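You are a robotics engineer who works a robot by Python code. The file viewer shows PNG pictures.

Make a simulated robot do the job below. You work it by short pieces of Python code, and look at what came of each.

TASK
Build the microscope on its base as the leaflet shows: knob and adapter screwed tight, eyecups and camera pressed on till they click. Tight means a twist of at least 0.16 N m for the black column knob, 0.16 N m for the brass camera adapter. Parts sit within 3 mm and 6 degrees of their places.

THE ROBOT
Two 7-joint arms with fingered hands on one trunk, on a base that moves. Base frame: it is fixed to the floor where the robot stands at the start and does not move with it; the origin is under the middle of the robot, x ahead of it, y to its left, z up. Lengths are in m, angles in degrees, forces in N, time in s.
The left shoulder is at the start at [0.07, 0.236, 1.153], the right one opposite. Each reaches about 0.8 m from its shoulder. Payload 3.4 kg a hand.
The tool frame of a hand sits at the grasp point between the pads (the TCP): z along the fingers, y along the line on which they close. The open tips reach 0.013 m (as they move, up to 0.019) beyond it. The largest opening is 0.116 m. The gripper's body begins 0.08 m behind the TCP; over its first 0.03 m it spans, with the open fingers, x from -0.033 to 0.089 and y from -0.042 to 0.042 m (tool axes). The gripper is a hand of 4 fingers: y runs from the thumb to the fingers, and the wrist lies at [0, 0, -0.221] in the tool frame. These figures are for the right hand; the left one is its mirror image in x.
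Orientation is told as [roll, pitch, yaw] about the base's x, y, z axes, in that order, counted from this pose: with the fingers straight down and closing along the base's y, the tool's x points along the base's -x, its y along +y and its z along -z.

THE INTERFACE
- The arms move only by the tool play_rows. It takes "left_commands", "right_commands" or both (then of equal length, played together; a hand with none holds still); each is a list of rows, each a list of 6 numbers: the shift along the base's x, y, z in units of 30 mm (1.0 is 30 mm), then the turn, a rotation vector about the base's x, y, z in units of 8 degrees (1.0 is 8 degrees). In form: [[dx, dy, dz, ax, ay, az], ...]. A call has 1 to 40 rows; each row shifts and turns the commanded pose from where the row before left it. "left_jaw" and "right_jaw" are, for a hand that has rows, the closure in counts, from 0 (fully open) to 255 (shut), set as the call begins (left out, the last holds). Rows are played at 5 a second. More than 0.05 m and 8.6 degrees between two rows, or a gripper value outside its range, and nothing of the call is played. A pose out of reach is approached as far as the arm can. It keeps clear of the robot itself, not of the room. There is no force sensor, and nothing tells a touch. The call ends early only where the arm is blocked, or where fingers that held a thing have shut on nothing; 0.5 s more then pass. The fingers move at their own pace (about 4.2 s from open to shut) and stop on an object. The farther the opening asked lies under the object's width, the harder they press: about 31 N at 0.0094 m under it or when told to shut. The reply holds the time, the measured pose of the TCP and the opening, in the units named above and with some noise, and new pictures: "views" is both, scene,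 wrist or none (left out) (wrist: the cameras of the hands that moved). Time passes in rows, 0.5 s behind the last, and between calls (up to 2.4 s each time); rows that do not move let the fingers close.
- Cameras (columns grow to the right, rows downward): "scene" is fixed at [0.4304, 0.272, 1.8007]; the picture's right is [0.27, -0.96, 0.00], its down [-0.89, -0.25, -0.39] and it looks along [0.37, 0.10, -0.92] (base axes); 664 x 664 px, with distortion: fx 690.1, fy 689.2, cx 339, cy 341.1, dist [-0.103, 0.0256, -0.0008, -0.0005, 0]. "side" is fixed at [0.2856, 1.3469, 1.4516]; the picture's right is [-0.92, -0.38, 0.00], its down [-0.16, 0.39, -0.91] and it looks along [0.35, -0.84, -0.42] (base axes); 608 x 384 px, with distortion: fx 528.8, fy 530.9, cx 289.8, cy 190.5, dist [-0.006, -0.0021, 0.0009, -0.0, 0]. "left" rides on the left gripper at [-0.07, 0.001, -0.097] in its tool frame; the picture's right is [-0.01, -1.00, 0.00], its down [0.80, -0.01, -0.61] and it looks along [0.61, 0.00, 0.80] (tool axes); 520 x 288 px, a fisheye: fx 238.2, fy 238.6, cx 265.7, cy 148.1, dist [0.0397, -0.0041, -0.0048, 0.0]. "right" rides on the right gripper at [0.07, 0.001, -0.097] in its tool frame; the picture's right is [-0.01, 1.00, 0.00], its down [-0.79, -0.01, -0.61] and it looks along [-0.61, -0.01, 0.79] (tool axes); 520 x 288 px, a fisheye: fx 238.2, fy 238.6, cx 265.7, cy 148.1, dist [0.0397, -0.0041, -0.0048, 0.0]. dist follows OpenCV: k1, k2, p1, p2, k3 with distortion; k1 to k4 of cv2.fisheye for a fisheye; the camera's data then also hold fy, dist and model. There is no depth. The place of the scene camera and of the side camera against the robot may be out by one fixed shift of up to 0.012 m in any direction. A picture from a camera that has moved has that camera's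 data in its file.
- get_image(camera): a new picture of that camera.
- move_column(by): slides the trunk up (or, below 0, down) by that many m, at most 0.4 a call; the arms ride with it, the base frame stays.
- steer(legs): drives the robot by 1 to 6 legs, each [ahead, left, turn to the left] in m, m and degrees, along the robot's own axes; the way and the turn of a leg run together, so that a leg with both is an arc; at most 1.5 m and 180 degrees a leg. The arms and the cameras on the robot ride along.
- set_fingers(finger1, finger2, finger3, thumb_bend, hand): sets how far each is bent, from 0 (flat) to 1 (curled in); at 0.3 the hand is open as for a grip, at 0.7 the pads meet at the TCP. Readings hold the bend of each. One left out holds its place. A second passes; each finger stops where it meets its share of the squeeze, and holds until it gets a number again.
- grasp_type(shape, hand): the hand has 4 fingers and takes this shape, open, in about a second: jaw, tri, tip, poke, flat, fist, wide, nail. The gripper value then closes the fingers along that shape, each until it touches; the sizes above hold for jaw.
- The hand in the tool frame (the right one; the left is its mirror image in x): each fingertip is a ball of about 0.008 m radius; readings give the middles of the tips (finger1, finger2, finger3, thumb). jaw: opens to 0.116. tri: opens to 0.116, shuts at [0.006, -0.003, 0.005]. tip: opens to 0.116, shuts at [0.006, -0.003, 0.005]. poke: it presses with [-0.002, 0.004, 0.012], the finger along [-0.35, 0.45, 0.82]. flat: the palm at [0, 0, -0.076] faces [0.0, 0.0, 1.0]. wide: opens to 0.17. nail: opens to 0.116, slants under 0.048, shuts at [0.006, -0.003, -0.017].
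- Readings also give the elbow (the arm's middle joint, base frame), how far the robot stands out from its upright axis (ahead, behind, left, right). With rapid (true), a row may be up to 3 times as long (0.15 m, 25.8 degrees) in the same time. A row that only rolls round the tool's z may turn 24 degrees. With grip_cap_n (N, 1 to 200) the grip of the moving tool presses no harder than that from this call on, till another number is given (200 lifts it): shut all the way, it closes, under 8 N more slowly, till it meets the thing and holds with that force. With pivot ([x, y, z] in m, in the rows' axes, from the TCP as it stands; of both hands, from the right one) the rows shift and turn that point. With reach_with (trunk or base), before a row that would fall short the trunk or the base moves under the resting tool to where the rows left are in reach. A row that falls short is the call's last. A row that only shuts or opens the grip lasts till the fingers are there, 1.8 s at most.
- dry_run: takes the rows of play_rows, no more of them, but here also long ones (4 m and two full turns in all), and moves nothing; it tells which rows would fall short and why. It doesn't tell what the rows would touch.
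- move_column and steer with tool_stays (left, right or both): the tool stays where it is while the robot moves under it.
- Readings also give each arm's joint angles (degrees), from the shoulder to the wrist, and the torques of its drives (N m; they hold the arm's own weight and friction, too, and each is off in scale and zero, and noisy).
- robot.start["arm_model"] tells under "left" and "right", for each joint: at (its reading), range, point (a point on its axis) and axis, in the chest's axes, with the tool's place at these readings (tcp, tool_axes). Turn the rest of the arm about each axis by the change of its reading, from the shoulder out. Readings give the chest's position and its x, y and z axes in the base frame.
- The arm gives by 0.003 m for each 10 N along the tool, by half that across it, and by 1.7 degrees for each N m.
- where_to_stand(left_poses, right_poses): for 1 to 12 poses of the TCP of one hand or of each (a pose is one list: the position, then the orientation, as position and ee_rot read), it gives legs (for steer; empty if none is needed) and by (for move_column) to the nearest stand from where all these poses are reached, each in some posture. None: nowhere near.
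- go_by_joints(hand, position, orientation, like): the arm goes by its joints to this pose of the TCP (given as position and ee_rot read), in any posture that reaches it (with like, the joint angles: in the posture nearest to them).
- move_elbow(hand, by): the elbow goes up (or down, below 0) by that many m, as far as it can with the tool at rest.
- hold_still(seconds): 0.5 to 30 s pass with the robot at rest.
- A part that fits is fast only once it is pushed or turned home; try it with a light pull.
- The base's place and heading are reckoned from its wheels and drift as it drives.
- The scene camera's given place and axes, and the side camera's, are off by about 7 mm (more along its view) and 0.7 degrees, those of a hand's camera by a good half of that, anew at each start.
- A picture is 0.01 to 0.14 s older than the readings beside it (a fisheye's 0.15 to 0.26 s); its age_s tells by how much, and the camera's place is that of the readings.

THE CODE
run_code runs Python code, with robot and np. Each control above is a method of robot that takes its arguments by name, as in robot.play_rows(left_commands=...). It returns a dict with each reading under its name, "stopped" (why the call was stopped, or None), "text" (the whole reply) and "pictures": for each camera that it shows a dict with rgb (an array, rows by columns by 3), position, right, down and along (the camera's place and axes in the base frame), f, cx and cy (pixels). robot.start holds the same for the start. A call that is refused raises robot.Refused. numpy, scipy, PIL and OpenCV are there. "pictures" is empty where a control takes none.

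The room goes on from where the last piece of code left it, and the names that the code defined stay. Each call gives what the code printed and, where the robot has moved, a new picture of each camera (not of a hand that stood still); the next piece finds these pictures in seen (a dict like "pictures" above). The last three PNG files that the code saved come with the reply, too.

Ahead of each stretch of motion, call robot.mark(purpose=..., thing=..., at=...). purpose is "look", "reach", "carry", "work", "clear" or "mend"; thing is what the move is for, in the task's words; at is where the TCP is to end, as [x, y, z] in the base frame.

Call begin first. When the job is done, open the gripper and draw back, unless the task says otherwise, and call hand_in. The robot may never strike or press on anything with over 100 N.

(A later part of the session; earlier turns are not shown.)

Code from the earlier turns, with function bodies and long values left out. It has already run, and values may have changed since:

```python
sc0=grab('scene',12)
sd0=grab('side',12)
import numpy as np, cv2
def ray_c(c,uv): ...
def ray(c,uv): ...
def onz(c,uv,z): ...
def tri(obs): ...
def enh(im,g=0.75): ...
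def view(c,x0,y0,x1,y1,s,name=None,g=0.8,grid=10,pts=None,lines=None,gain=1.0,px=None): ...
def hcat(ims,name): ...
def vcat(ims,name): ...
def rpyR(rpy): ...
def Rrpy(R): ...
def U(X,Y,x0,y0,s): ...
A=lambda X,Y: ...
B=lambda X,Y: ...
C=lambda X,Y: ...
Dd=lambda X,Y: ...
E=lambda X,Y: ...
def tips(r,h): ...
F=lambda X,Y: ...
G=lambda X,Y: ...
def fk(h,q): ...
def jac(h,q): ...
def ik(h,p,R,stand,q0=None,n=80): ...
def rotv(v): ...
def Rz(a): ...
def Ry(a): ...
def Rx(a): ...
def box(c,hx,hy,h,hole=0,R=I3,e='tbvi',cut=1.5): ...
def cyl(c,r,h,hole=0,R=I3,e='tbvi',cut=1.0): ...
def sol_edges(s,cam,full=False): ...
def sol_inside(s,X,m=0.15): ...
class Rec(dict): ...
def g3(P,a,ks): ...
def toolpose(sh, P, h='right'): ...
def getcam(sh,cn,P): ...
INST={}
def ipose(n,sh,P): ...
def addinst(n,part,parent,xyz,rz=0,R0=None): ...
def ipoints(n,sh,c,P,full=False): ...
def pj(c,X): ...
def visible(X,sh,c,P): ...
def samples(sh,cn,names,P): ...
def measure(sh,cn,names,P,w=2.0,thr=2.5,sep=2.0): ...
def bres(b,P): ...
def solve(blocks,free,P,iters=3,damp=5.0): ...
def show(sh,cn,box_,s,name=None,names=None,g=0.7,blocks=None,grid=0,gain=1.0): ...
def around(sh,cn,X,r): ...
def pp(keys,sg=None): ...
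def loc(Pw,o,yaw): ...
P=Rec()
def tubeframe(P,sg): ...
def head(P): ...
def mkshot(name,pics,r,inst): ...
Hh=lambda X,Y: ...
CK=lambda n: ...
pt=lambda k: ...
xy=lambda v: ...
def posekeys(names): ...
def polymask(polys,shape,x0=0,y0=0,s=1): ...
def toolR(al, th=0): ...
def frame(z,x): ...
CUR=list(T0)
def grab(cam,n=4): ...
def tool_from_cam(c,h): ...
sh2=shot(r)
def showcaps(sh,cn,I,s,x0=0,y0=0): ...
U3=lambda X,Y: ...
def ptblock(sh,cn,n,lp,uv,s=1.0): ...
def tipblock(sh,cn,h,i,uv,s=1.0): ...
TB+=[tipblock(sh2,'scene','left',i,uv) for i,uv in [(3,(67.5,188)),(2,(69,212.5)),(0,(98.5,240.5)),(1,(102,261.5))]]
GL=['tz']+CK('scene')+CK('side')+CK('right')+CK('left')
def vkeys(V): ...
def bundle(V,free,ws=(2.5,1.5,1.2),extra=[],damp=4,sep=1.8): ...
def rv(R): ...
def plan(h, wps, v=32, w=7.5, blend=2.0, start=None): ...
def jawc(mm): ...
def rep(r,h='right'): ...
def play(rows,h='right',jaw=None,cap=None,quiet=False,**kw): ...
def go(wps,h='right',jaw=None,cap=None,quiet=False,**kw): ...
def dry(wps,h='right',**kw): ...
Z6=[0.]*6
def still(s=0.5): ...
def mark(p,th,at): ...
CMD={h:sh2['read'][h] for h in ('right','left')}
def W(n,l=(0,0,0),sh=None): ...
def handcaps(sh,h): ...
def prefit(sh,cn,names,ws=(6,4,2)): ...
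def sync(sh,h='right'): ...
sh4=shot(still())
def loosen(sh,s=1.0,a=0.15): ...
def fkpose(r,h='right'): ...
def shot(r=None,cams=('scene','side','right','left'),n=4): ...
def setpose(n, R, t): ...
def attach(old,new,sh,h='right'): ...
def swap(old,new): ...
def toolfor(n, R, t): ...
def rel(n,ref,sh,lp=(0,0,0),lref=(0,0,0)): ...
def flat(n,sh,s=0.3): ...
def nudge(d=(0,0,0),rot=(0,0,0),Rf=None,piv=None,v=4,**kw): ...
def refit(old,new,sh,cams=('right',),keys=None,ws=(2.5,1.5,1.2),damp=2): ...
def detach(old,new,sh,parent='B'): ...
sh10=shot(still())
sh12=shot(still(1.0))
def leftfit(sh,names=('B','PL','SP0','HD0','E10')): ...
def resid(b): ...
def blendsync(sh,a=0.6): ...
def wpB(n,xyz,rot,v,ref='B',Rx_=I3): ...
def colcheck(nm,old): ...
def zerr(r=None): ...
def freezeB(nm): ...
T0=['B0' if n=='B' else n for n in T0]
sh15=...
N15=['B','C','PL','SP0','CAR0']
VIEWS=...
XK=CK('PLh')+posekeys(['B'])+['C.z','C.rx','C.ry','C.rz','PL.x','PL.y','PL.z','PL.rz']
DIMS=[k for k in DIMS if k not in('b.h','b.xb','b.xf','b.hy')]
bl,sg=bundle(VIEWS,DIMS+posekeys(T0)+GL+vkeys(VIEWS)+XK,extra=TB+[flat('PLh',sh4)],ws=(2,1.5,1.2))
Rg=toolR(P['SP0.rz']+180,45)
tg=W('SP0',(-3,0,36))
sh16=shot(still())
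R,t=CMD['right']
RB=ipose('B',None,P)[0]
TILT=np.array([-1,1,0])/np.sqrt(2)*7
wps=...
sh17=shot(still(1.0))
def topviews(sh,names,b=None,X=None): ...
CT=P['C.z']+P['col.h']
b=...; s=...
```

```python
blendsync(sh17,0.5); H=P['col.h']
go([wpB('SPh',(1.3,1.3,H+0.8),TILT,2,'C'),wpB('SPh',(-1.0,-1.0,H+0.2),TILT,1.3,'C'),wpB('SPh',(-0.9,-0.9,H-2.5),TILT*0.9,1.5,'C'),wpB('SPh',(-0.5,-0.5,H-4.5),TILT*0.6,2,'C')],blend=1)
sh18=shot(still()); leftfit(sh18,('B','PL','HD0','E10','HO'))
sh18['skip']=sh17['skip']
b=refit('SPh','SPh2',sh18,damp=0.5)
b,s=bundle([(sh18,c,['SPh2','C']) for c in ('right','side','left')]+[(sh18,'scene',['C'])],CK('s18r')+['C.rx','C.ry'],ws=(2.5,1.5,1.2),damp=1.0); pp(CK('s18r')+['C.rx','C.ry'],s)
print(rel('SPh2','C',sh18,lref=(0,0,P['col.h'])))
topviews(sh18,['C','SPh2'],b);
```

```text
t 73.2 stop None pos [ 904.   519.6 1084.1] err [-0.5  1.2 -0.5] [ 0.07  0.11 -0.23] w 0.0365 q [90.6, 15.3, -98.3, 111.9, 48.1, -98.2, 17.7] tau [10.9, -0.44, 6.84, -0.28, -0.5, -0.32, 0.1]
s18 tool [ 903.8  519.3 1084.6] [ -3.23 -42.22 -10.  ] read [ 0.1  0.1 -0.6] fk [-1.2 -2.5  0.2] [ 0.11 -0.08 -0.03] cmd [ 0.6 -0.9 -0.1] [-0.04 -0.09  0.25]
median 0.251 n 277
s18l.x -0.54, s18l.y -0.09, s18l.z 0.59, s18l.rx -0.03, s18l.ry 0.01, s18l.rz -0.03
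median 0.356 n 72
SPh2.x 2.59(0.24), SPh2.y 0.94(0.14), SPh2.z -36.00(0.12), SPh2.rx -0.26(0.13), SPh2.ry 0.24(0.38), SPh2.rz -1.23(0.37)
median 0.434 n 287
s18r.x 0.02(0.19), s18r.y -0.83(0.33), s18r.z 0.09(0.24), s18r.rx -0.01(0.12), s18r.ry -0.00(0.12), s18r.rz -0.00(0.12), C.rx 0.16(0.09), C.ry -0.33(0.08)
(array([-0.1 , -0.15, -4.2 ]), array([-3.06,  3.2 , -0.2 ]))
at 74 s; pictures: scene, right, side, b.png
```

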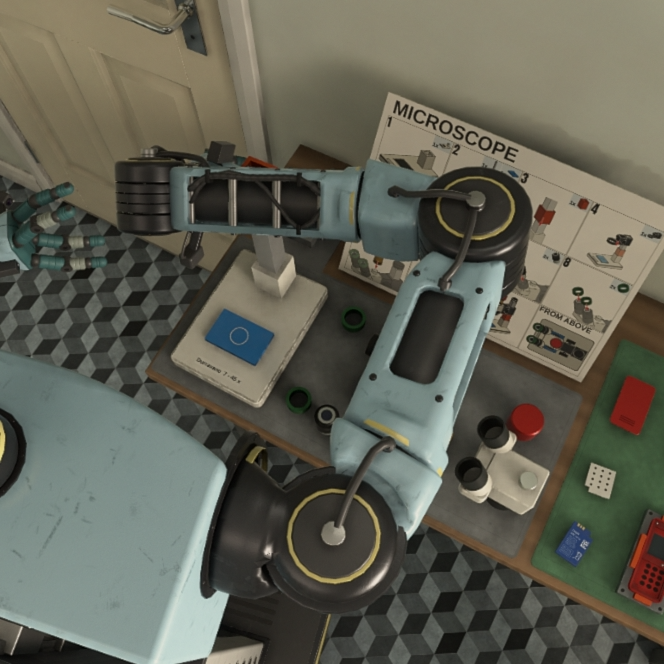

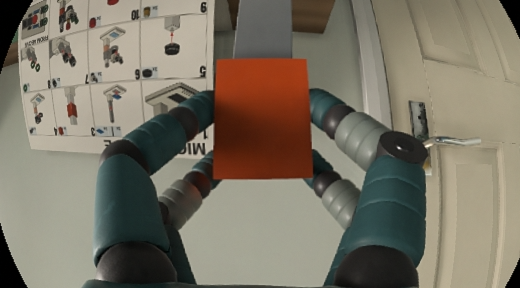

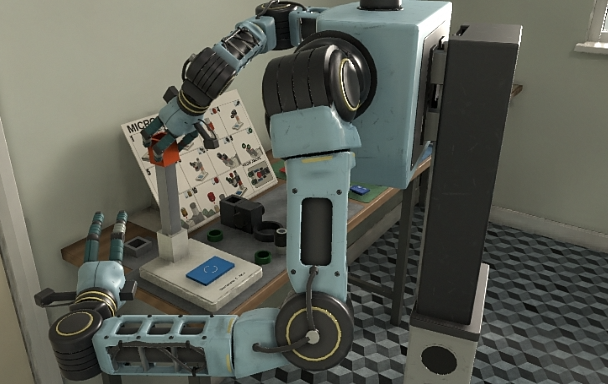

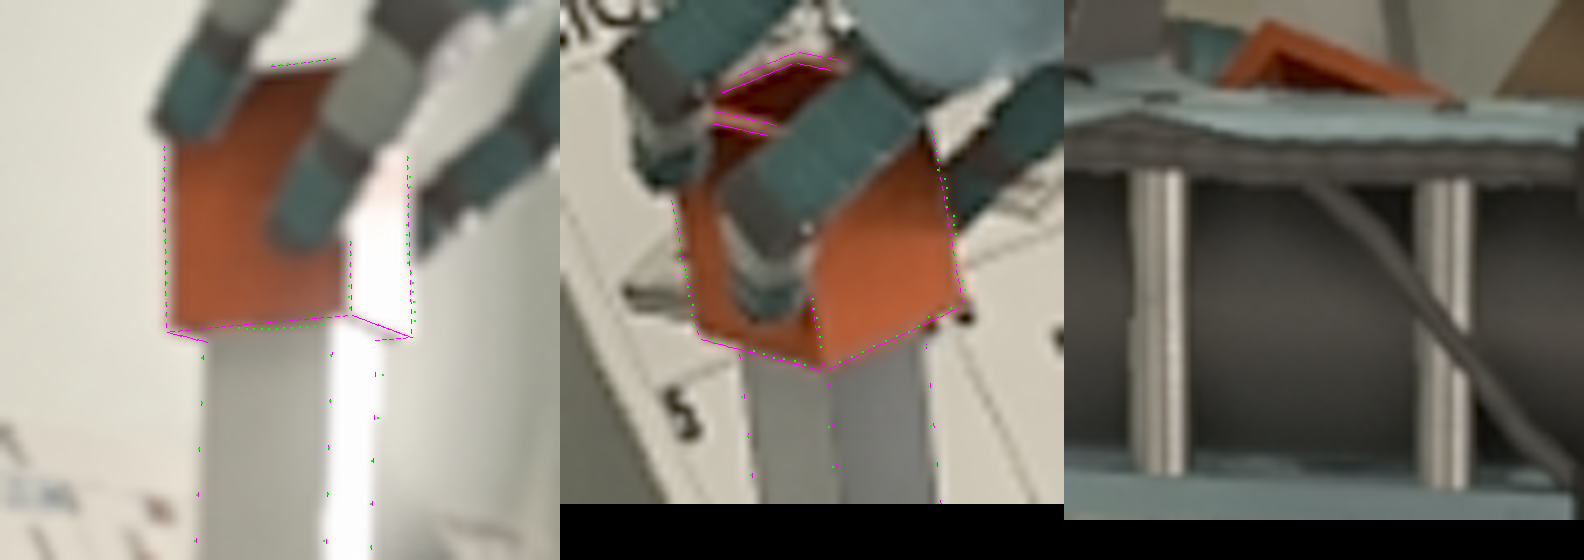

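```python
go([wpB('SPh2',(-0.3,-0.2,CT-7),(0,0,0),1.5),wpB('SPh2',(0,0,CT-25),(0,0,0),6)],blend=1.5,w=2)
if zerr()<2.2:
    go([wpB('SPh2',(0,0,95),(0,0,0),16),wpB('SPh2',(0,0,85.0),(0,0,0),4)],blend=2)
sh19=shot(still()); leftfit(sh19,('HD0','E10','HO','CAR0'))
b,s=bundle([(sh19,c,['SPh2','C','B','PL']) for c in ('right','side','left','scene')],CK('s19r')+['C.rx','C.ry']+posekeys(['B'])+CK('SPh2'),ws=(2.5,1.5,1.2),damp=1.0); pp(CK('s19r')+['C.rx','C.ry']+posekeys(['B']),s)
print(rel('SPh2','B',sh19,lref=(0,0,P['b.sh'])))
topviews(sh19,['C','SPh2','B'],b,W('B',(0,0,100)));
```

```text
t 75.7 stop None pos [ 903.1  517.1 1063.7] err [-0.1 -0.5 -0.1] [ 0.04  0.3  -0.18] w 0.0365 q [88.3, 16.4, -101.6, 114.0, 41.4, -96.2, 22.0] tau [10.88, -0.77, 6.82, -0.23, -0.59, -0.28, 0.08]
t 78.6 stop None pos [903.1 516.5 923.3] err [-0.1 -1.1 -0.8] [ 0.04  0.3  -0.18] w 0.0364 q [75.4, 11.0, -115.0, 100.4, 26.8, -85.3, 29.8] tau [10.65, -1.21, 5.87, 0.82, -0.45, -0.48, 0.06]
s19 tool [903.5 516.7 924.3] [  0.64 -44.95 -12.4 ] read [-0.5 -0.4 -1.1] fk [-1.3 -0.7  0.1] [ 0.07 -0.14  0.03] cmd [-0.3  0.8 -0.2] [-0.06 -0.24  0.25]
median 0.221 n 159
s19l.x -0.15, s19l.y -0.11, s19l.z 0.37, s19l.rx -0.05, s19l.ry -0.00, s19l.rz -0.03
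median 0.349 n 678
s19r.x -0.17(0.19), s19r.y -0.04(0.15), s19r.z -0.00(0.12), s19r.rx -0.02(0.08), s19r.ry -0.02(0.11), s19r.rz -0.00(0.12), C.rx 0.06(0.06), C.ry -0.20(0.05), B.x 906.85(0.11), B.y 517.35(0.20), B.rz -12.87(0.13)
(array([-0.42, -0.36, -0.25]), array([ 0.19, -0.15,  0.29]))
at 80 s; pictures: scene, right, side, b.png
```

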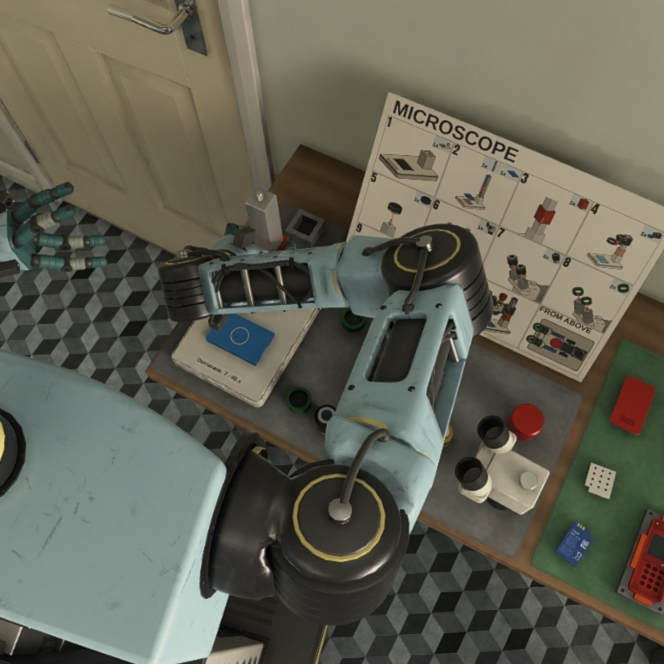

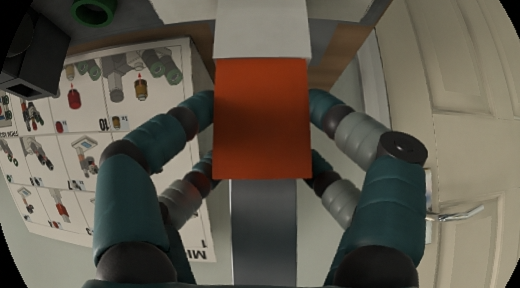

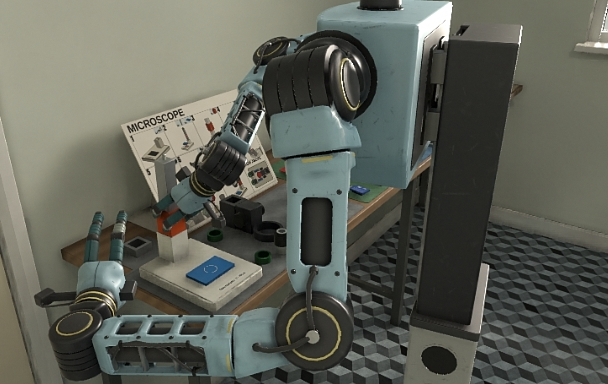

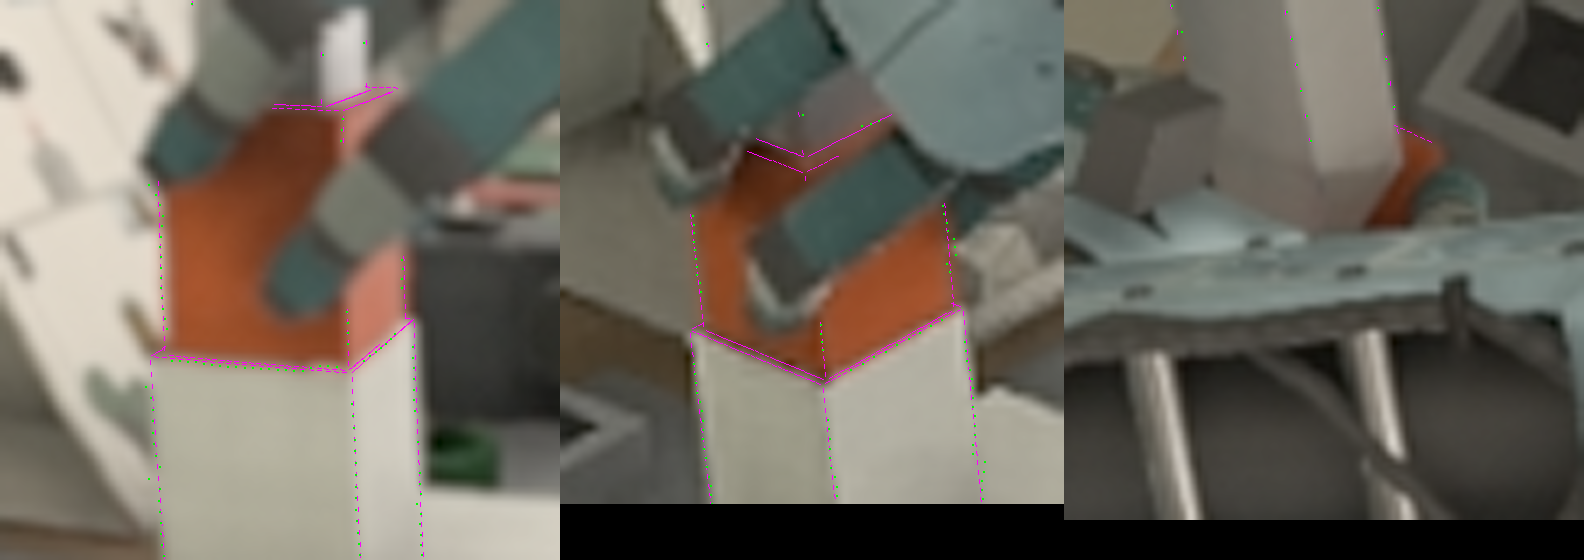

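```python
def imshift(a,b,bx):
    x0,y0,x1,y1=bx; A_=a['rgbf'][y0:y1,x0:x1].mean(2).astype(np.float32); B_=b['rgbf'][y0:y1,x0:x1].mean(2).astype(np.float32)
    M=np.eye(2,3,dtype=np.float32)
    try: cc,M=cv2.findTransformECC(A_,B_,M,cv2.MOTION_TRANSLATION,(3,50,1e-5),None,3)
    except Exception: return None
    return M[:,2].round(2),round(cc,3)
for s_ in (sh2,sh10,sh12,sh15,sh17,sh19):
    print(s_['name'],imshift(sc0,s_['pics']['scene'],(100,0,220,70)),imshift(sc0,s_['pics']['scene'],(20,280,90,340)),imshift(sd0,s_['pics']['side'],(200,95,262,112)),imshift(sd0,s_['pics']['side'],(520,260,600,380)))
addinst('SP','sp','C',(0,0,85.1-P['C.z'])); swap('SPh2','SP')
R,t=CMD['right']
mark('clear','orange spacer',t+RB@[-55,0,15])
play([Z6],jaw=jawc(66))
Rg=toolR(P['CAR0.rz']+180,0); pre=W('CAR0',(0,0,54+38))
if last['right_width']>0.052:
    wps=[(t+RB@[-58,0,20],None,18),(pre+[-25,50,50],toolR(P['CAR0.rz']+180,10)),(pre,Rg,18)]
    dry(wps); mark('reach','focus carrier',W('CAR0',(0,0,54)))
    go(wps)
    sh20=shot(still())
    show(sh20,'right',(0,0,520,288),3,'a.png',g=0.6)
```

```text
s2 (array([-26.91,  -6.28], dtype=float32), 0.608) (array([-0.02,  0.03], dtype=float32), 1.0) (array([ 0.05, -0.06], dtype=float32), 0.985) (array([ 0.06, -0.06], dtype=float32), 0.587)
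s10 (array([-0.05,  0.  ], dtype=float32), 0.995) (array([-0.02,  0.02], dtype=float32), 1.0) None (array([ 0.08, -0.05], dtype=float32), 0.587)
s12 (array([-0.08, -0.01], dtype=float32), 0.978) (array([-0.02,  0.02], dtype=float32), 1.0) (array([-4.89,  1.67], dtype=float32), 0.36) (array([ 0.07, -0.06], dtype=float32), 0.587)
s15 (array([-0.05, -0.  ], dtype=float32), 0.978) (array([-0.02,  0.02], dtype=float32), 1.0) (array([ 0.01, -0.04], dtype=float32), 0.995) (array([ 0.07, -0.06], dtype=float32), 0.588)
s17 (array([-0.07, -0.01], dtype=float32), 0.978) (array([-0.01,  0.01], dtype=float32), 1.0) (array([0.19, 0.45], dtype=float32), 0.771) (array([ 0.07, -0.06], dtype=float32), 0.588)
s19 (array([-0.03, -0.02], dtype=float32), 0.979) (array([-0.02,  0.02], dtype=float32), 1.0) (array([-0.9 , -0.06], dtype=float32), 0.726) (array([ 0.07, -0.06], dtype=float32), 0.587)
t 81.6 stop None pos [902.9 516.2 923.3] err [-0.3 -1.4 -0.8] [ 0.04  0.3  -0.18] w 0.0657 q [75.4, 11.0, -115.0, 100.4, 26.9, -85.3, 29.9] tau [11.01, -1.89, 6.18, 0.27, -0.44, -0.4, 0.05]
16 every row is in reach
right fingertips at the last pose, as now bent (base frame): [[0.866, 0.339, 0.889], [0.903, 0.331, 0.889], [0.885, 0.251, 0.89], [0.849, 0.259, 0.889]]
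t 85.7 stop None pos [874.9 294.2 893.2] err [-0.3 -0.8 -1.9] [ 0.   -0.   -0.01] w 0.0657 q [80.5, 51.5, -109.6, 98.9, 79.0, -64.4, -26.6] tau [11.09, -0.77, 6.18, -0.06, 0.15, -0.05, 0.12]
s20 tool [875.1 294.  893.7] [ -0.02  -0.06 -12.72] read [-0.2  0.2 -0.3] fk [-3.4 -1.  -0. ] [0.15 0.01 0.05] cmd [0.1 1.  1.4] [0.04 0.05 0.03]
at 86 s; pictures: scene, right, side, a.png
```

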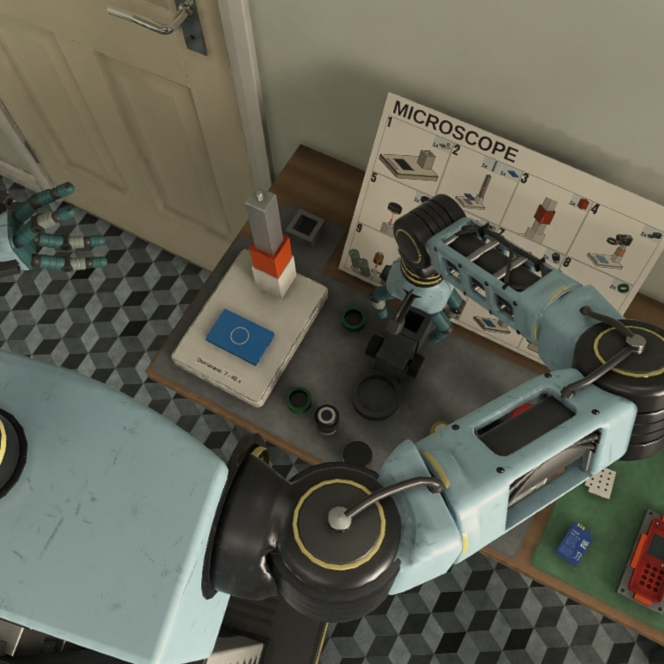

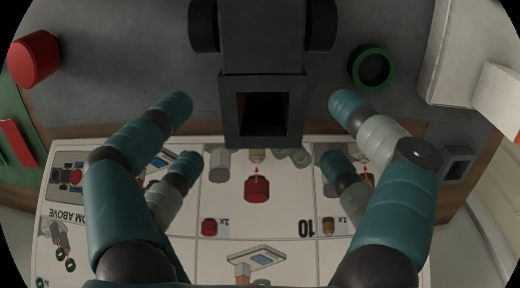

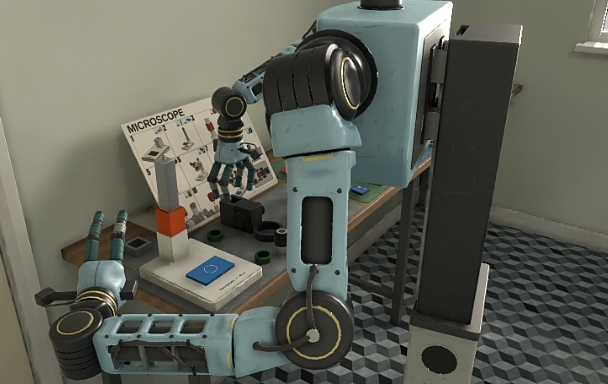

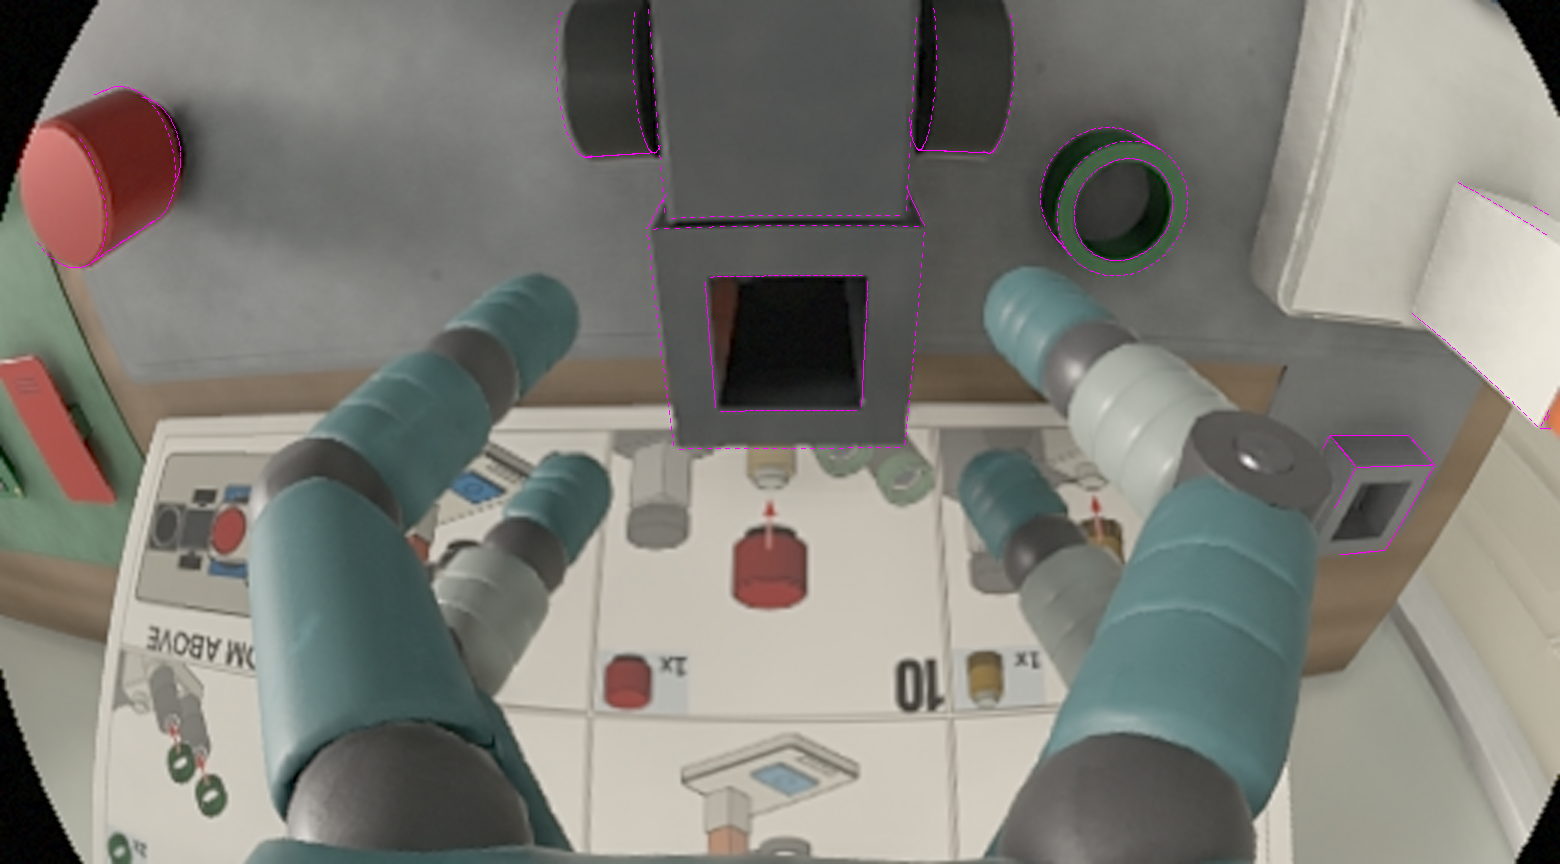

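```python
N20=['CAR0','U20','CM0','HO']
VIEWS+=[(sh20,'right',N20)]
prefit(sh20,'right',N20,ws=(2,1.5,1.2))
def basefit(sh,names=('B','C','PL','SP'),extra=('C.rx','C.ry'),cams=('side','left','scene'),lnames=('HD0','E10','HO')):
    leftfit(sh,lnames)
    b,s=bundle([(sh,c,list(names)) for c in cams]+[(sh,'left',[n for n in lnames if n in sh['inst']])],list(extra)+posekeys(['B'])+CK(sh['name']+'l'),ws=(2.5,1.5,1.2),damp=1.5); pp(list(extra)+posekeys(['B'])+CK(sh['name']+'l'),s)
    globals()['RB']=ipose('B',None,P)[0]; return b
basefit(sh20)
blendsync(sh20,0.4)
Rg=toolR(P['CAR0.rz']+180,0); tg=W('CAR0',(-0.5,0,54))
go([(tg+[0,0,10],Rg,14),(tg,Rg,7)],jaw=jawc(60))
play([Z6]*2,jaw=255,cap=200); print(last['right_fingertips'])
sh21=shot(still())
show(sh21,'right',(0,0,520,288),3,'a.png',g=0.6)
```

```text
median 0.369 n 636
s20r.x -0.70, s20r.y -0.04, s20r.z 1.46, s20r.rx -0.07, s20r.ry 0.05, s20r.rz -0.05
median 0.259 n 129
s20l.x -0.18, s20l.y -0.36, s20l.z 0.48, s20l.rx -0.03, s20l.ry -0.03, s20l.rz -0.04
median 0.298 n 920
C.rx 0.16(0.06), C.ry -0.17(0.04), B.x 906.73(0.10), B.y 517.37(0.13), B.rz -12.76(0.10), s20l.x -0.50(0.30), s20l.y -0.53(0.37), s20l.z 0.81(0.32), s20l.rx -0.01(0.05), s20l.ry -0.02(0.05), s20l.rz -0.03(0.06)
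t 88.3 stop None pos [874.4 294.5 854.7] err [-0.3 -0.6 -2.4] [ 0.   -0.   -0.01] w 0.0596 q [75.9, 48.3, -110.3, 93.6, 77.1, -60.2, -27.0] tau [11.68, -0.03, 6.29, 0.26, 0.01, -0.21, 0.09]
t 89.7 stop None pos [874.1 294.6 854.5] err [-0.6 -0.5 -2.6] [ 0.1  -0.02 -0.01] w 0.0448 q [75.9, 48.3, -110.3, 93.7, 77.0, -60.1, -27.0] tau [11.22, 0.16, 6.89, 0.36, 0.17, 0.09, 0.07]
[[0.0188, 0.0303, 0.0038], [-0.0187, 0.03, 0.0038], [-0.0187, -0.0302, 0.0036], [0.0182, -0.0292, 0.0041]]
s21 tool [874.2 294.4 854.9] [  0.09  -0.07 -12.69] read [-0.   0.2 -0.4] fk [-1.5 -0.6  0.6] [ 0.13 -0.1   0.01] cmd [0.5 0.7 2.2] [-0.07  0.09  0.  ]
at 90 s; pictures: scene, right, side, a.png
```

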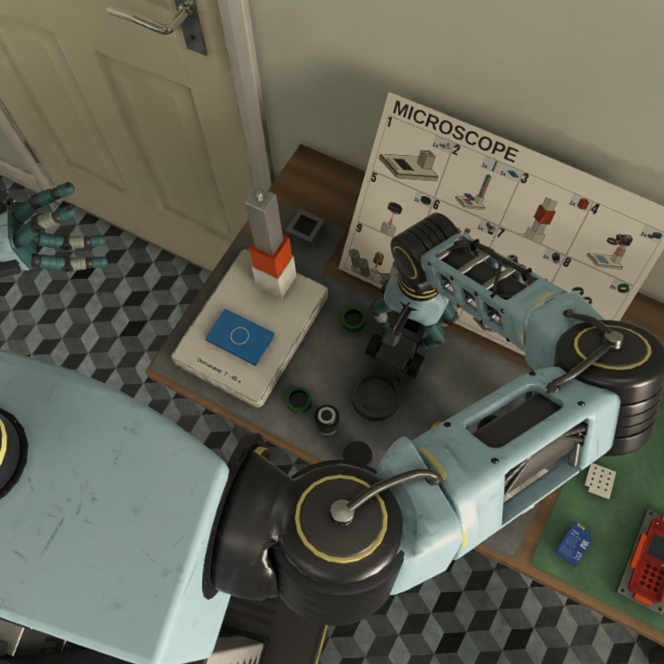

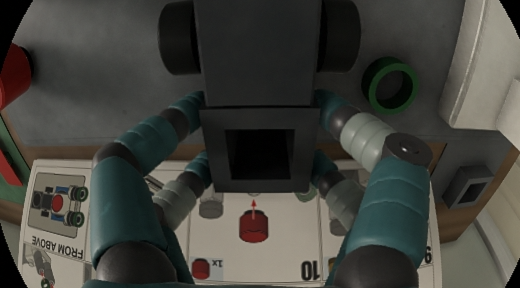

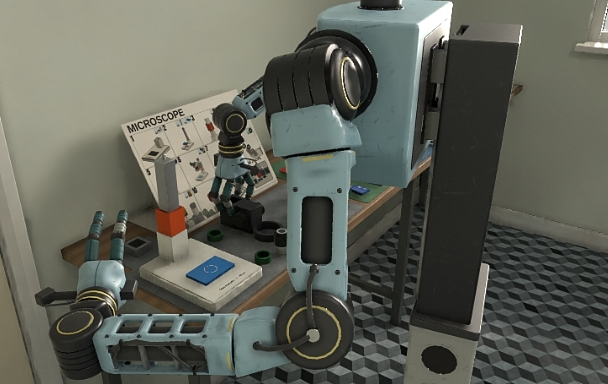

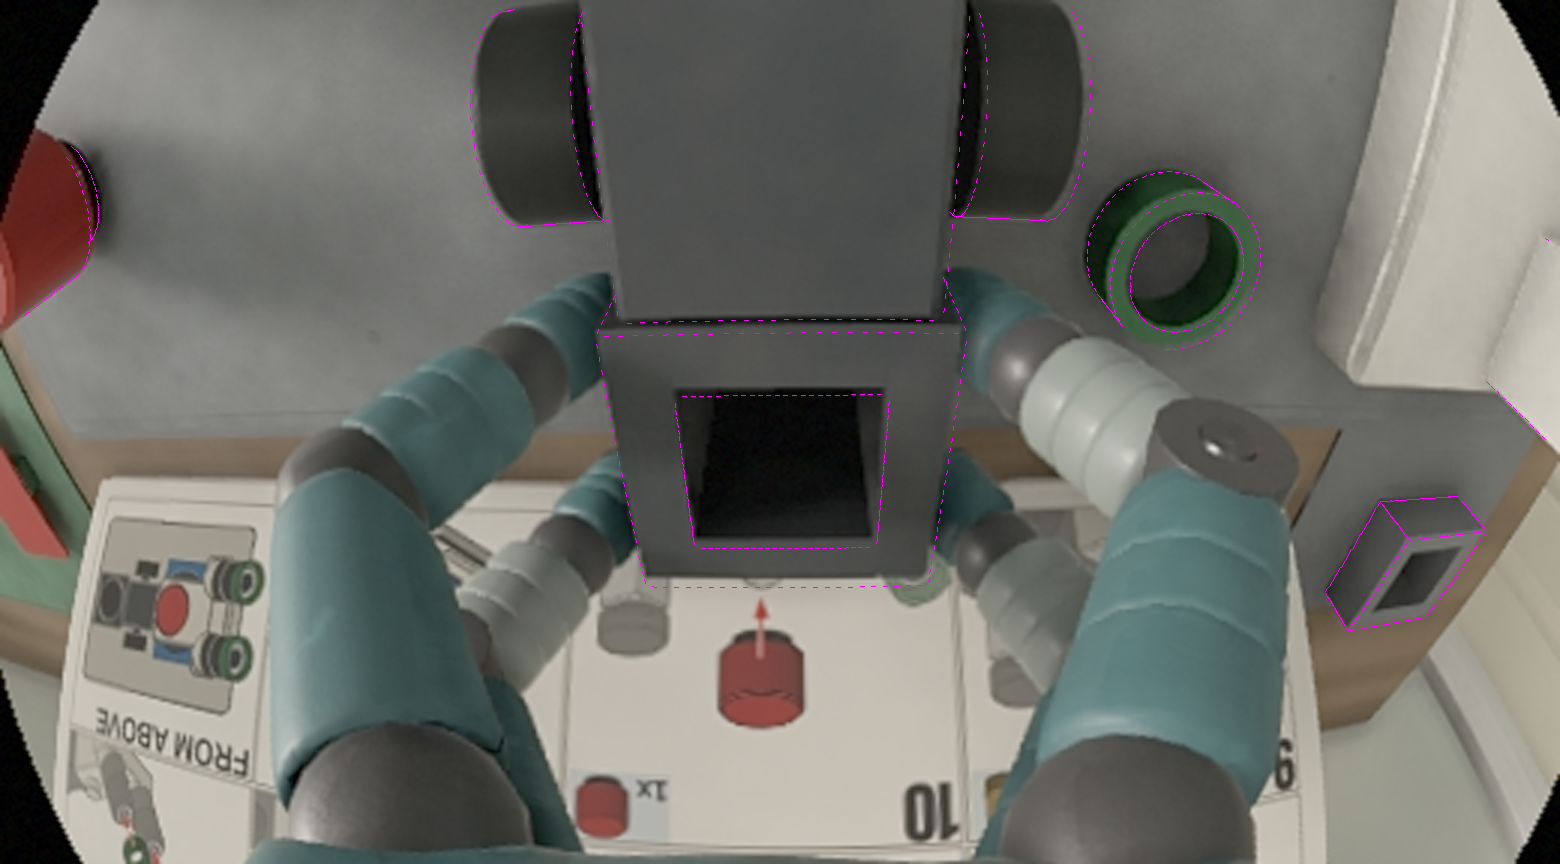

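```python
prefit(sh21,'right',N20,ws=(4,2,1.5,1.2))
VIEWS+=[(sh21,'right',N20)]
XK=CK('PLh')
# keep the s15 base pose apart from the present one
INST['B1']=dict(INST['B']); P['B1.x'],P['B1.y'],P['B1.rz']=906.09,518.08,-12.92
sh15['inst']=['B1' if n=='B' else n for n in sh15['inst']]
VIEWS=[(a,b_,[('B1' if n=='B' else n) for n in c_ if n not in('C','PL')]) for a,b_,c_ in VIEWS]
DIMS=[k for k in DIMS if k!='col.h']; XK+=posekeys(['B1'])
bl,sg=bundle(VIEWS,DIMS+posekeys(T0)+GL+vkeys(VIEWS)+XK,extra=TB+[flat('PLh',sh4)],ws=(1.5,1.2))
pp([k for k in DIMS if k[:3] in('car','cup')]+['tz']+CK('right')+CK('s21r')+CK('s20r'),sg)
basefit(sh21)
attach('CAR0','CARh',sh21); swap('CAR0','CARh'); pp(CK('CARh'))
R,t=CMD['right']; CT=P['C.z']+P['col.h']
TILT=np.array([-1,1,0])/np.sqrt(2)*7
wps=[(t+[0,0,20],None,7),(t+[0,15,170],None,26),wpB('CARh',(-5,-90,H+32),TILT*.7,26,'C'),wpB('CARh',(1.3,1.3,H+30),TILT,18,'C'),wpB('CARh',(1.3,1.3,H+8),TILT,6,'C')]
dry(wps); mark('carry','focus carrier',W('B',(0,0,140+54)))
go(wps)
sh22=shot(still(1.0)); print(last['right_fingertips'])
leftfit(sh22,('B','PL','HD0','E10','HO','SP'))
b=refit('CARh','CARh2',sh22,ws=(4,2,1.5,1.2))
show(sh22,'right',(120,0,400,220),4.5,'a.png',blocks=b); topviews(sh22,['C','CARh2']);
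```

```text
median 0.501 n 686
s21r.x 0.33, s21r.y 0.42, s21r.z 1.73, s21r.rx -0.04, s21r.ry 0.09, s21r.rz -0.02
median 0.327 n 7928
car.w 25.24(0.04), car.i 15.32(0.03), car.h 64.90(0.14), car.bx -74.96(0.19), car.bw 21.79(0.05), car.kx -50.53(0.10), car.kz 38.02(0.18), car.kr 17.57(0.07), car.k0 27.32(0.07), car.k1 41.56(0.08), car.cx -110.76(0.18), car.ro 37.00(0.09), car.ri 29.37(0.09), car.rh 19.87(0.13), cup.r 19.03(0.06), cup.i 14.42(0.04), cup.h 15.11(0.12), tz 801.96(0.62), right.x -0.54(0.39), right.y 2.24(0.39), right.z -0.09(0.59), right.rx -0.09(0.05), right.ry -0.00(0.06), right.rz -0.12(0.09), s21r.x 0.44(0.39), s21r.y -0.01(0.35), s21r.z 0.94(0.31), s21r.rx -0.02(0.06), s21r.ry 0.01(0.07), s21r.rz -0.00(0.05), s20r.x -0.56(0.39), s20r.y -0.49(0.36), s20r.z 0.87(0.31), s20r.rx -0.04(0.06), s20r.ry 0.00(0.08), s20r.rz -0.02(0.06)
median 0.223 n 126
s21l.x -0.25, s21l.y -0.41, s21l.z 0.49, s21l.rx -0.03, s21l.ry -0.04, s21l.rz -0.05
median 0.307 n 917
C.rx 0.12(0.06), C.ry -0.04(0.04), B.x 907.02(0.10), B.y 517.72(0.14), B.rz -12.79(0.10), s21l.x -0.37(0.30), s21l.y -1.09(0.37), s21l.z 0.61(0.32), s21l.rx -0.01(0.05), s21l.ry 0.01(0.05), s21l.rz -0.04(0.06)
CARh.x 0.88, CARh.y 0.28, CARh.z -53.87, CARh.rx -0.00, CARh.ry -0.00, CARh.rz 0.00
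26 every row is in reach
right fingertips at the last pose, as now bent (base frame): [[0.901, 0.555, 1.107], [0.938, 0.546, 1.103], [0.925, 0.488, 1.109], [0.889, 0.498, 1.112]]
t 96.7 stop None pos [ 913.   522.4 1112.9] err [ 0.1  0.9 -0.4] [-0.04 -0.03 -0.11] w 0.0445 q [98.9, 10.0, -95.1, 72.5, 102.8, -95.0, -14.8] tau [15.94, 0.05, 8.08, -1.83, 0.41, -0.44, 0.02]
s22 tool [ 913.7  522.  1113.3] [ -4.77   4.92 -13.43] read [-0.7  0.5 -0.4] fk [-2.6 -1.9 -0.2] [ 0.09 -0.18  0.03] cmd [-0.7 -0.4 -0. ] [-0.02 -0.07  0.15]
[[0.0188, 0.0303, 0.0038], [-0.0187, 0.03, 0.0038], [-0.0184, -0.0296, 0.0044], [0.0182, -0.0292, 0.0041]]
median 0.313 n 325
s22l.x -0.15, s22l.y -0.18, s22l.z 0.42, s22l.rx -0.03, s22l.ry 0.02, s22l.rz -0.03
median 0.499 n 378
CARh2.x 1.67(0.08), CARh2.y 0.19(0.13), CARh2.z -54.13(0.07), CARh2.rx -0.16(0.12), CARh2.ry -0.75(0.08), CARh2.rz -0.12(0.05)
at 98 s; pictures: scene, right, side, a.png, b.png
```

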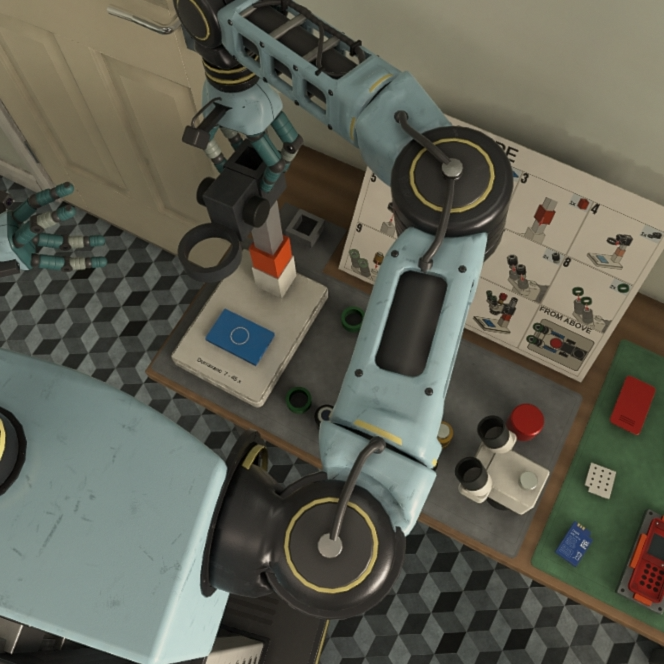

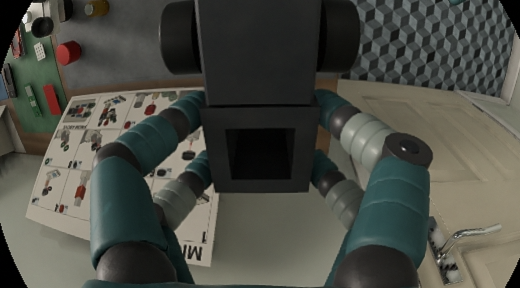

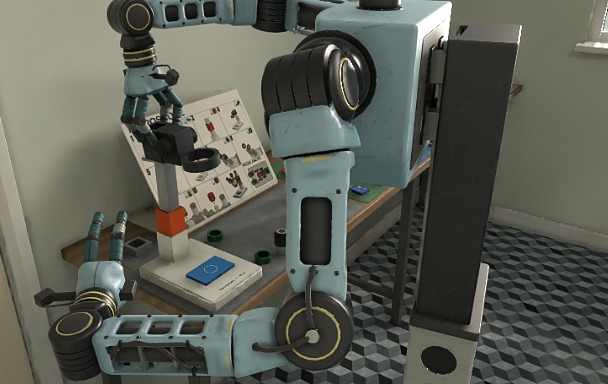

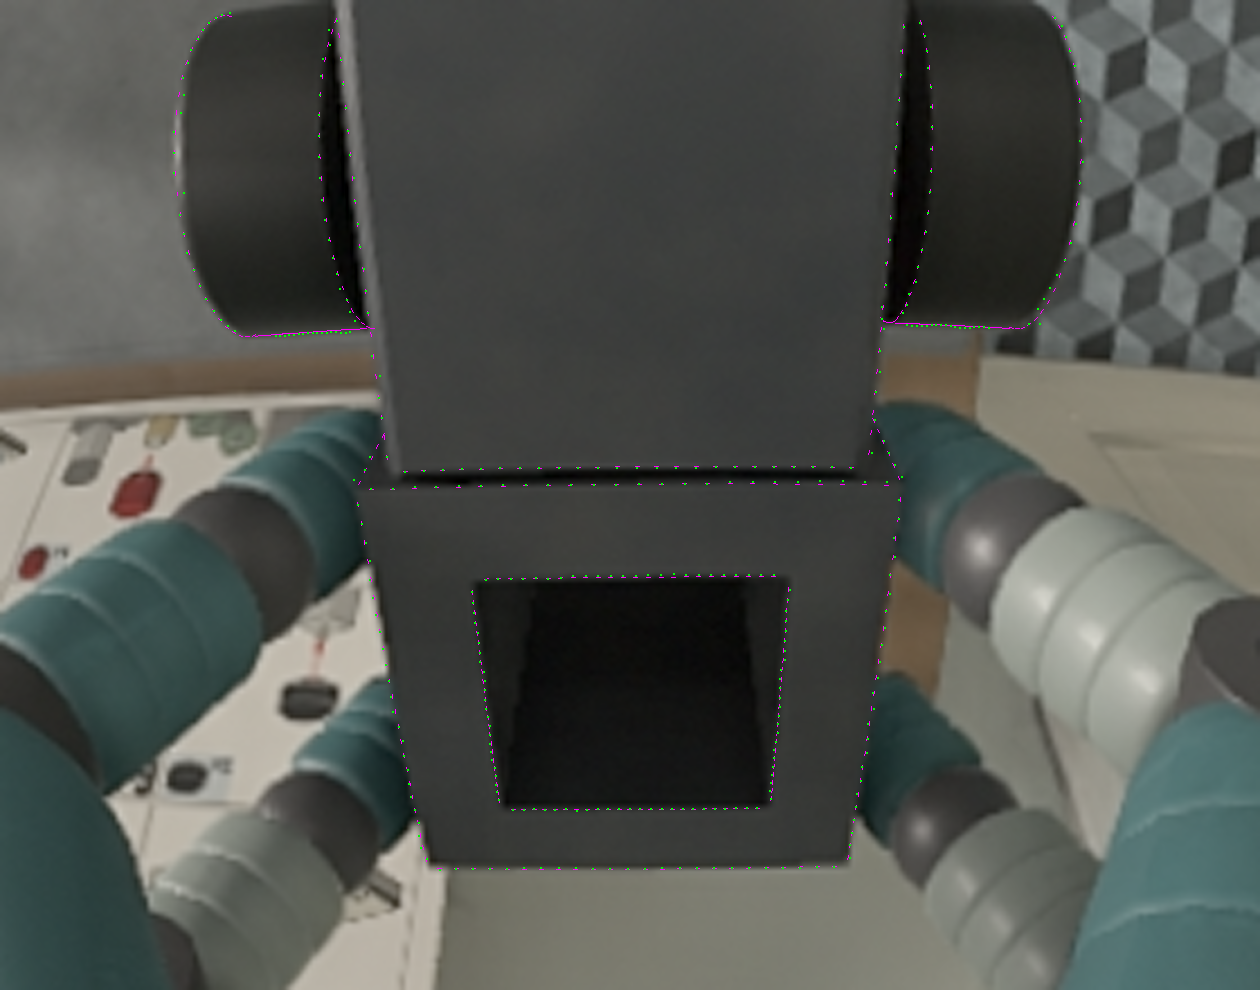

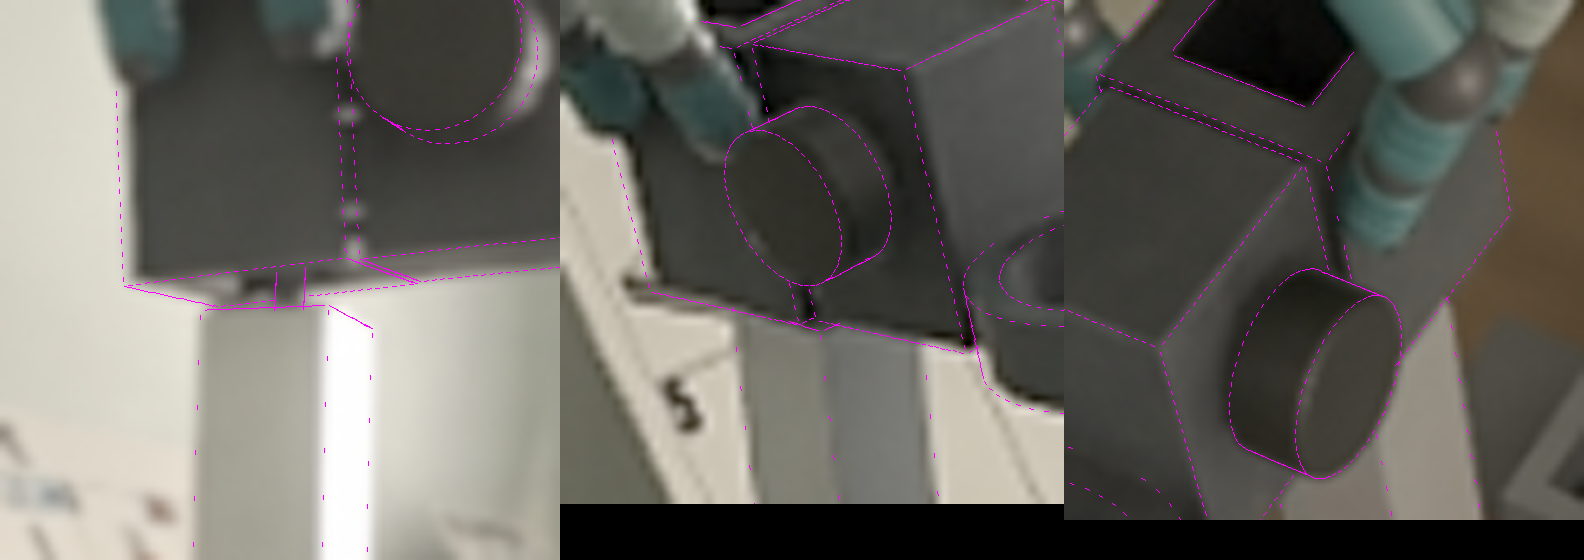

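```python
b,s=bundle([(sh22,c,['CARh2','C','SP','B']) for c in ('side','left','scene')]+[(sh22,'right',['CARh2','CM0','AD0'])],CK('CARh2')+CK('s22r')+CK('s22l')+['C.rx','C.ry'],ws=(2.5,1.5,1.2),damp=1.0); pp(CK('CARh2')+CK('s22r')+CK('s22l')+['C.rx','C.ry','C.rz'],s)
print(rel('CARh2','C',sh22,lref=(0,0,P['col.h'])),TILT); resid(b)
topviews(sh22,['C','CARh2'],b);
```

```text
median 0.451 n 1769
CARh2.x 1.75(0.07), CARh2.y -0.04(0.10), CARh2.z -54.09(0.07), CARh2.rx -0.39(0.09), CARh2.ry -0.84(0.06), CARh2.rz -0.14(0.04), s22r.x -0.94(0.10), s22r.y -0.33(0.09), s22r.z 0.71(0.15), s22r.rx 0.00(0.04), s22r.ry -0.07(0.07), s22r.rz 0.10(0.06), s22l.x -0.07(0.29), s22l.y -0.10(0.34), s22l.z 0.64(0.31), s22l.rx -0.05(0.07), s22l.ry 0.09(0.05), s22l.rz -0.02(0.07), C.rx 0.13(0.04), C.ry -0.01(0.04), C.rz -0.32
(array([1.83, 1.04, 8.46]), array([-5.33,  4.08, -0.13])) [-4.9497  4.9497  0.    ]
side CARh2 {'0b0': (0.29, 3), '0i0': (0.31, 3), '0i1': (0.0, 9), '0i2': (0.05, 5), '0i3': (0.53, 5), '0t0': (-0.07, 1), '0t2': (-0.27, 9), '0t3': (0.2, 2), '0v0': (-0.17, 13), '0v1': (-0.15, 7), '1b0': (-0.2, 7), '1t0': (0.04, 9), '1t1': (0.42, 7), '1t2': (0.25, 5), '1v0': (0.58, 6), '1v1': (-0.51, 14), '1v2': (-0.17, 7), '2b': (-0.25, 15), '2t': (0.41, 29), '3t': (-0.17, 14), '4b': (-0.16, 24), '4i': (0.11, 9), '4t': (0.04, 19)}
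side C {'0v0': (0.1, 10), '0v1': (0.05, 10), '0v2': (0.14, 9)}
side SP {'0v0': (-0.13, 18), '0v1': (-0.28, 19), '0v2': (-0.08, 16)}
side B {'1v0': (0.03, 21), '1v1': (-0.11, 21), '1v2': (-0.04, 21), '2t0': (-0.02, 23), '2t1': (0.03, 22)}
left CARh2 {'0b0': (-0.59, 11), '0b2': (0.07, 3), '0t0': (0.24, 8), '0t1': (0.28, 1), '0v0': (-0.06, 15), '1b0': (-0.08, 18), '1b2': (0.12, 17), '1t0': (-0.12, 11), '1t1': (-0.14, 4), '1v0': (0.69, 1), '1v1': (0.12, 19), '1v2': (-0.29, 12), '2b': (-0.08, 9), '2t': (-0.48, 9), '4b': (-0.0, 36), '4t': (0.05, 19), '4v0': (-0.52, 5)}
left C {'0t1': (0.39, 5), '0v0': (0.3, 11), '0v1': (0.28, 10), '0v2': (-0.09, 11), '1v0': (-0.11, 2), '1v1': (-0.21, 2)}
left SP {'0v0': (-0.27, 21), '0v1': (-0.2, 22), '0v2': (0.11, 21)}
left B {'1t1': (0.42, 1), '1v0': (0.23, 21), '1v1': (0.23, 23), '1v2': (0.13, 17), '2t0': (0.01, 12)}
scene CARh2 {'0b2': (0.14, 17), '0i0': (-0.07, 12), '0i1': (-0.02, 18), '0i2': (0.08, 6), '0i3': (-0.29, 3), '0t0': (-0.06, 21), '0t2': (0.29, 4), '0t3': (0.32, 3), '0v2': (-0.08, 5), '0v3': (0.32, 9), '1b2': (-0.02, 8), '1t0': (0.4, 20), '1t1': (-0.53, 23), '1t2': (0.97, 23), '1v1': (-0.41, 15), '1v2': (0.12, 23), '1v3': (-0.6, 9), '2t': (-0.11, 23), '2v1': (0.24, 1), '3b': (-0.38, 14), '3t': (-0.12, 36), '3v0': (-0.05, 1), '4b': (-0.01, 23), '4i': (-0.02, 33), '4t': (-0.01, 37)}
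scene C {'0v1': (-0.21, 2), '0v2': (0.02, 8), '0v3': (0.17, 8)}
scene SP {'0i1': (0.21, 11), '0i2': (0.14, 11), '0t0': (0.19, 5), '0t1': (0.02, 22), '0t2': (-0.02, 22), '0v1': (0.06, 9), '0v2': (-0.21, 10), '0v3': (0.01, 8)}
scene B {'1v1': (-0.01, 11), '1v2': (0.05, 11), '1v3': (-0.1, 10)}
right CARh2 {'0i0': (0.08, 24), '0i1': (-0.27, 24), '0i2': (-0.03, 24), '0i3': (0.12, 24), '0t0': (-0.1, 24), '0t1': (-0.16, 24), '0t2': (-0.08, 24), '0t3': (0.16, 24), '0v1': (0.27, 5), '0v2': (-0.56, 3), '1t0': (-0.06, 18), '1t2': (-0.03, 17), '1t3': (-0.19, 24), '2b': (-0.0, 19), '2t': (0.33, 21), '2v0': (-0.31, 18), '3b': (0.2, 19), '3t': (-0.05, 25), '3v1': (0.31, 17)}
right CM0 {'1t': (0.32, 37)}
right AD0 {'0b': (-0.08, 9), '0t': (0.64, 10), '0v1': (0.08, 1), '1b': (0.73, 4), '1t': (-0.25, 6)}
at 98 s; pictures: b.png
```

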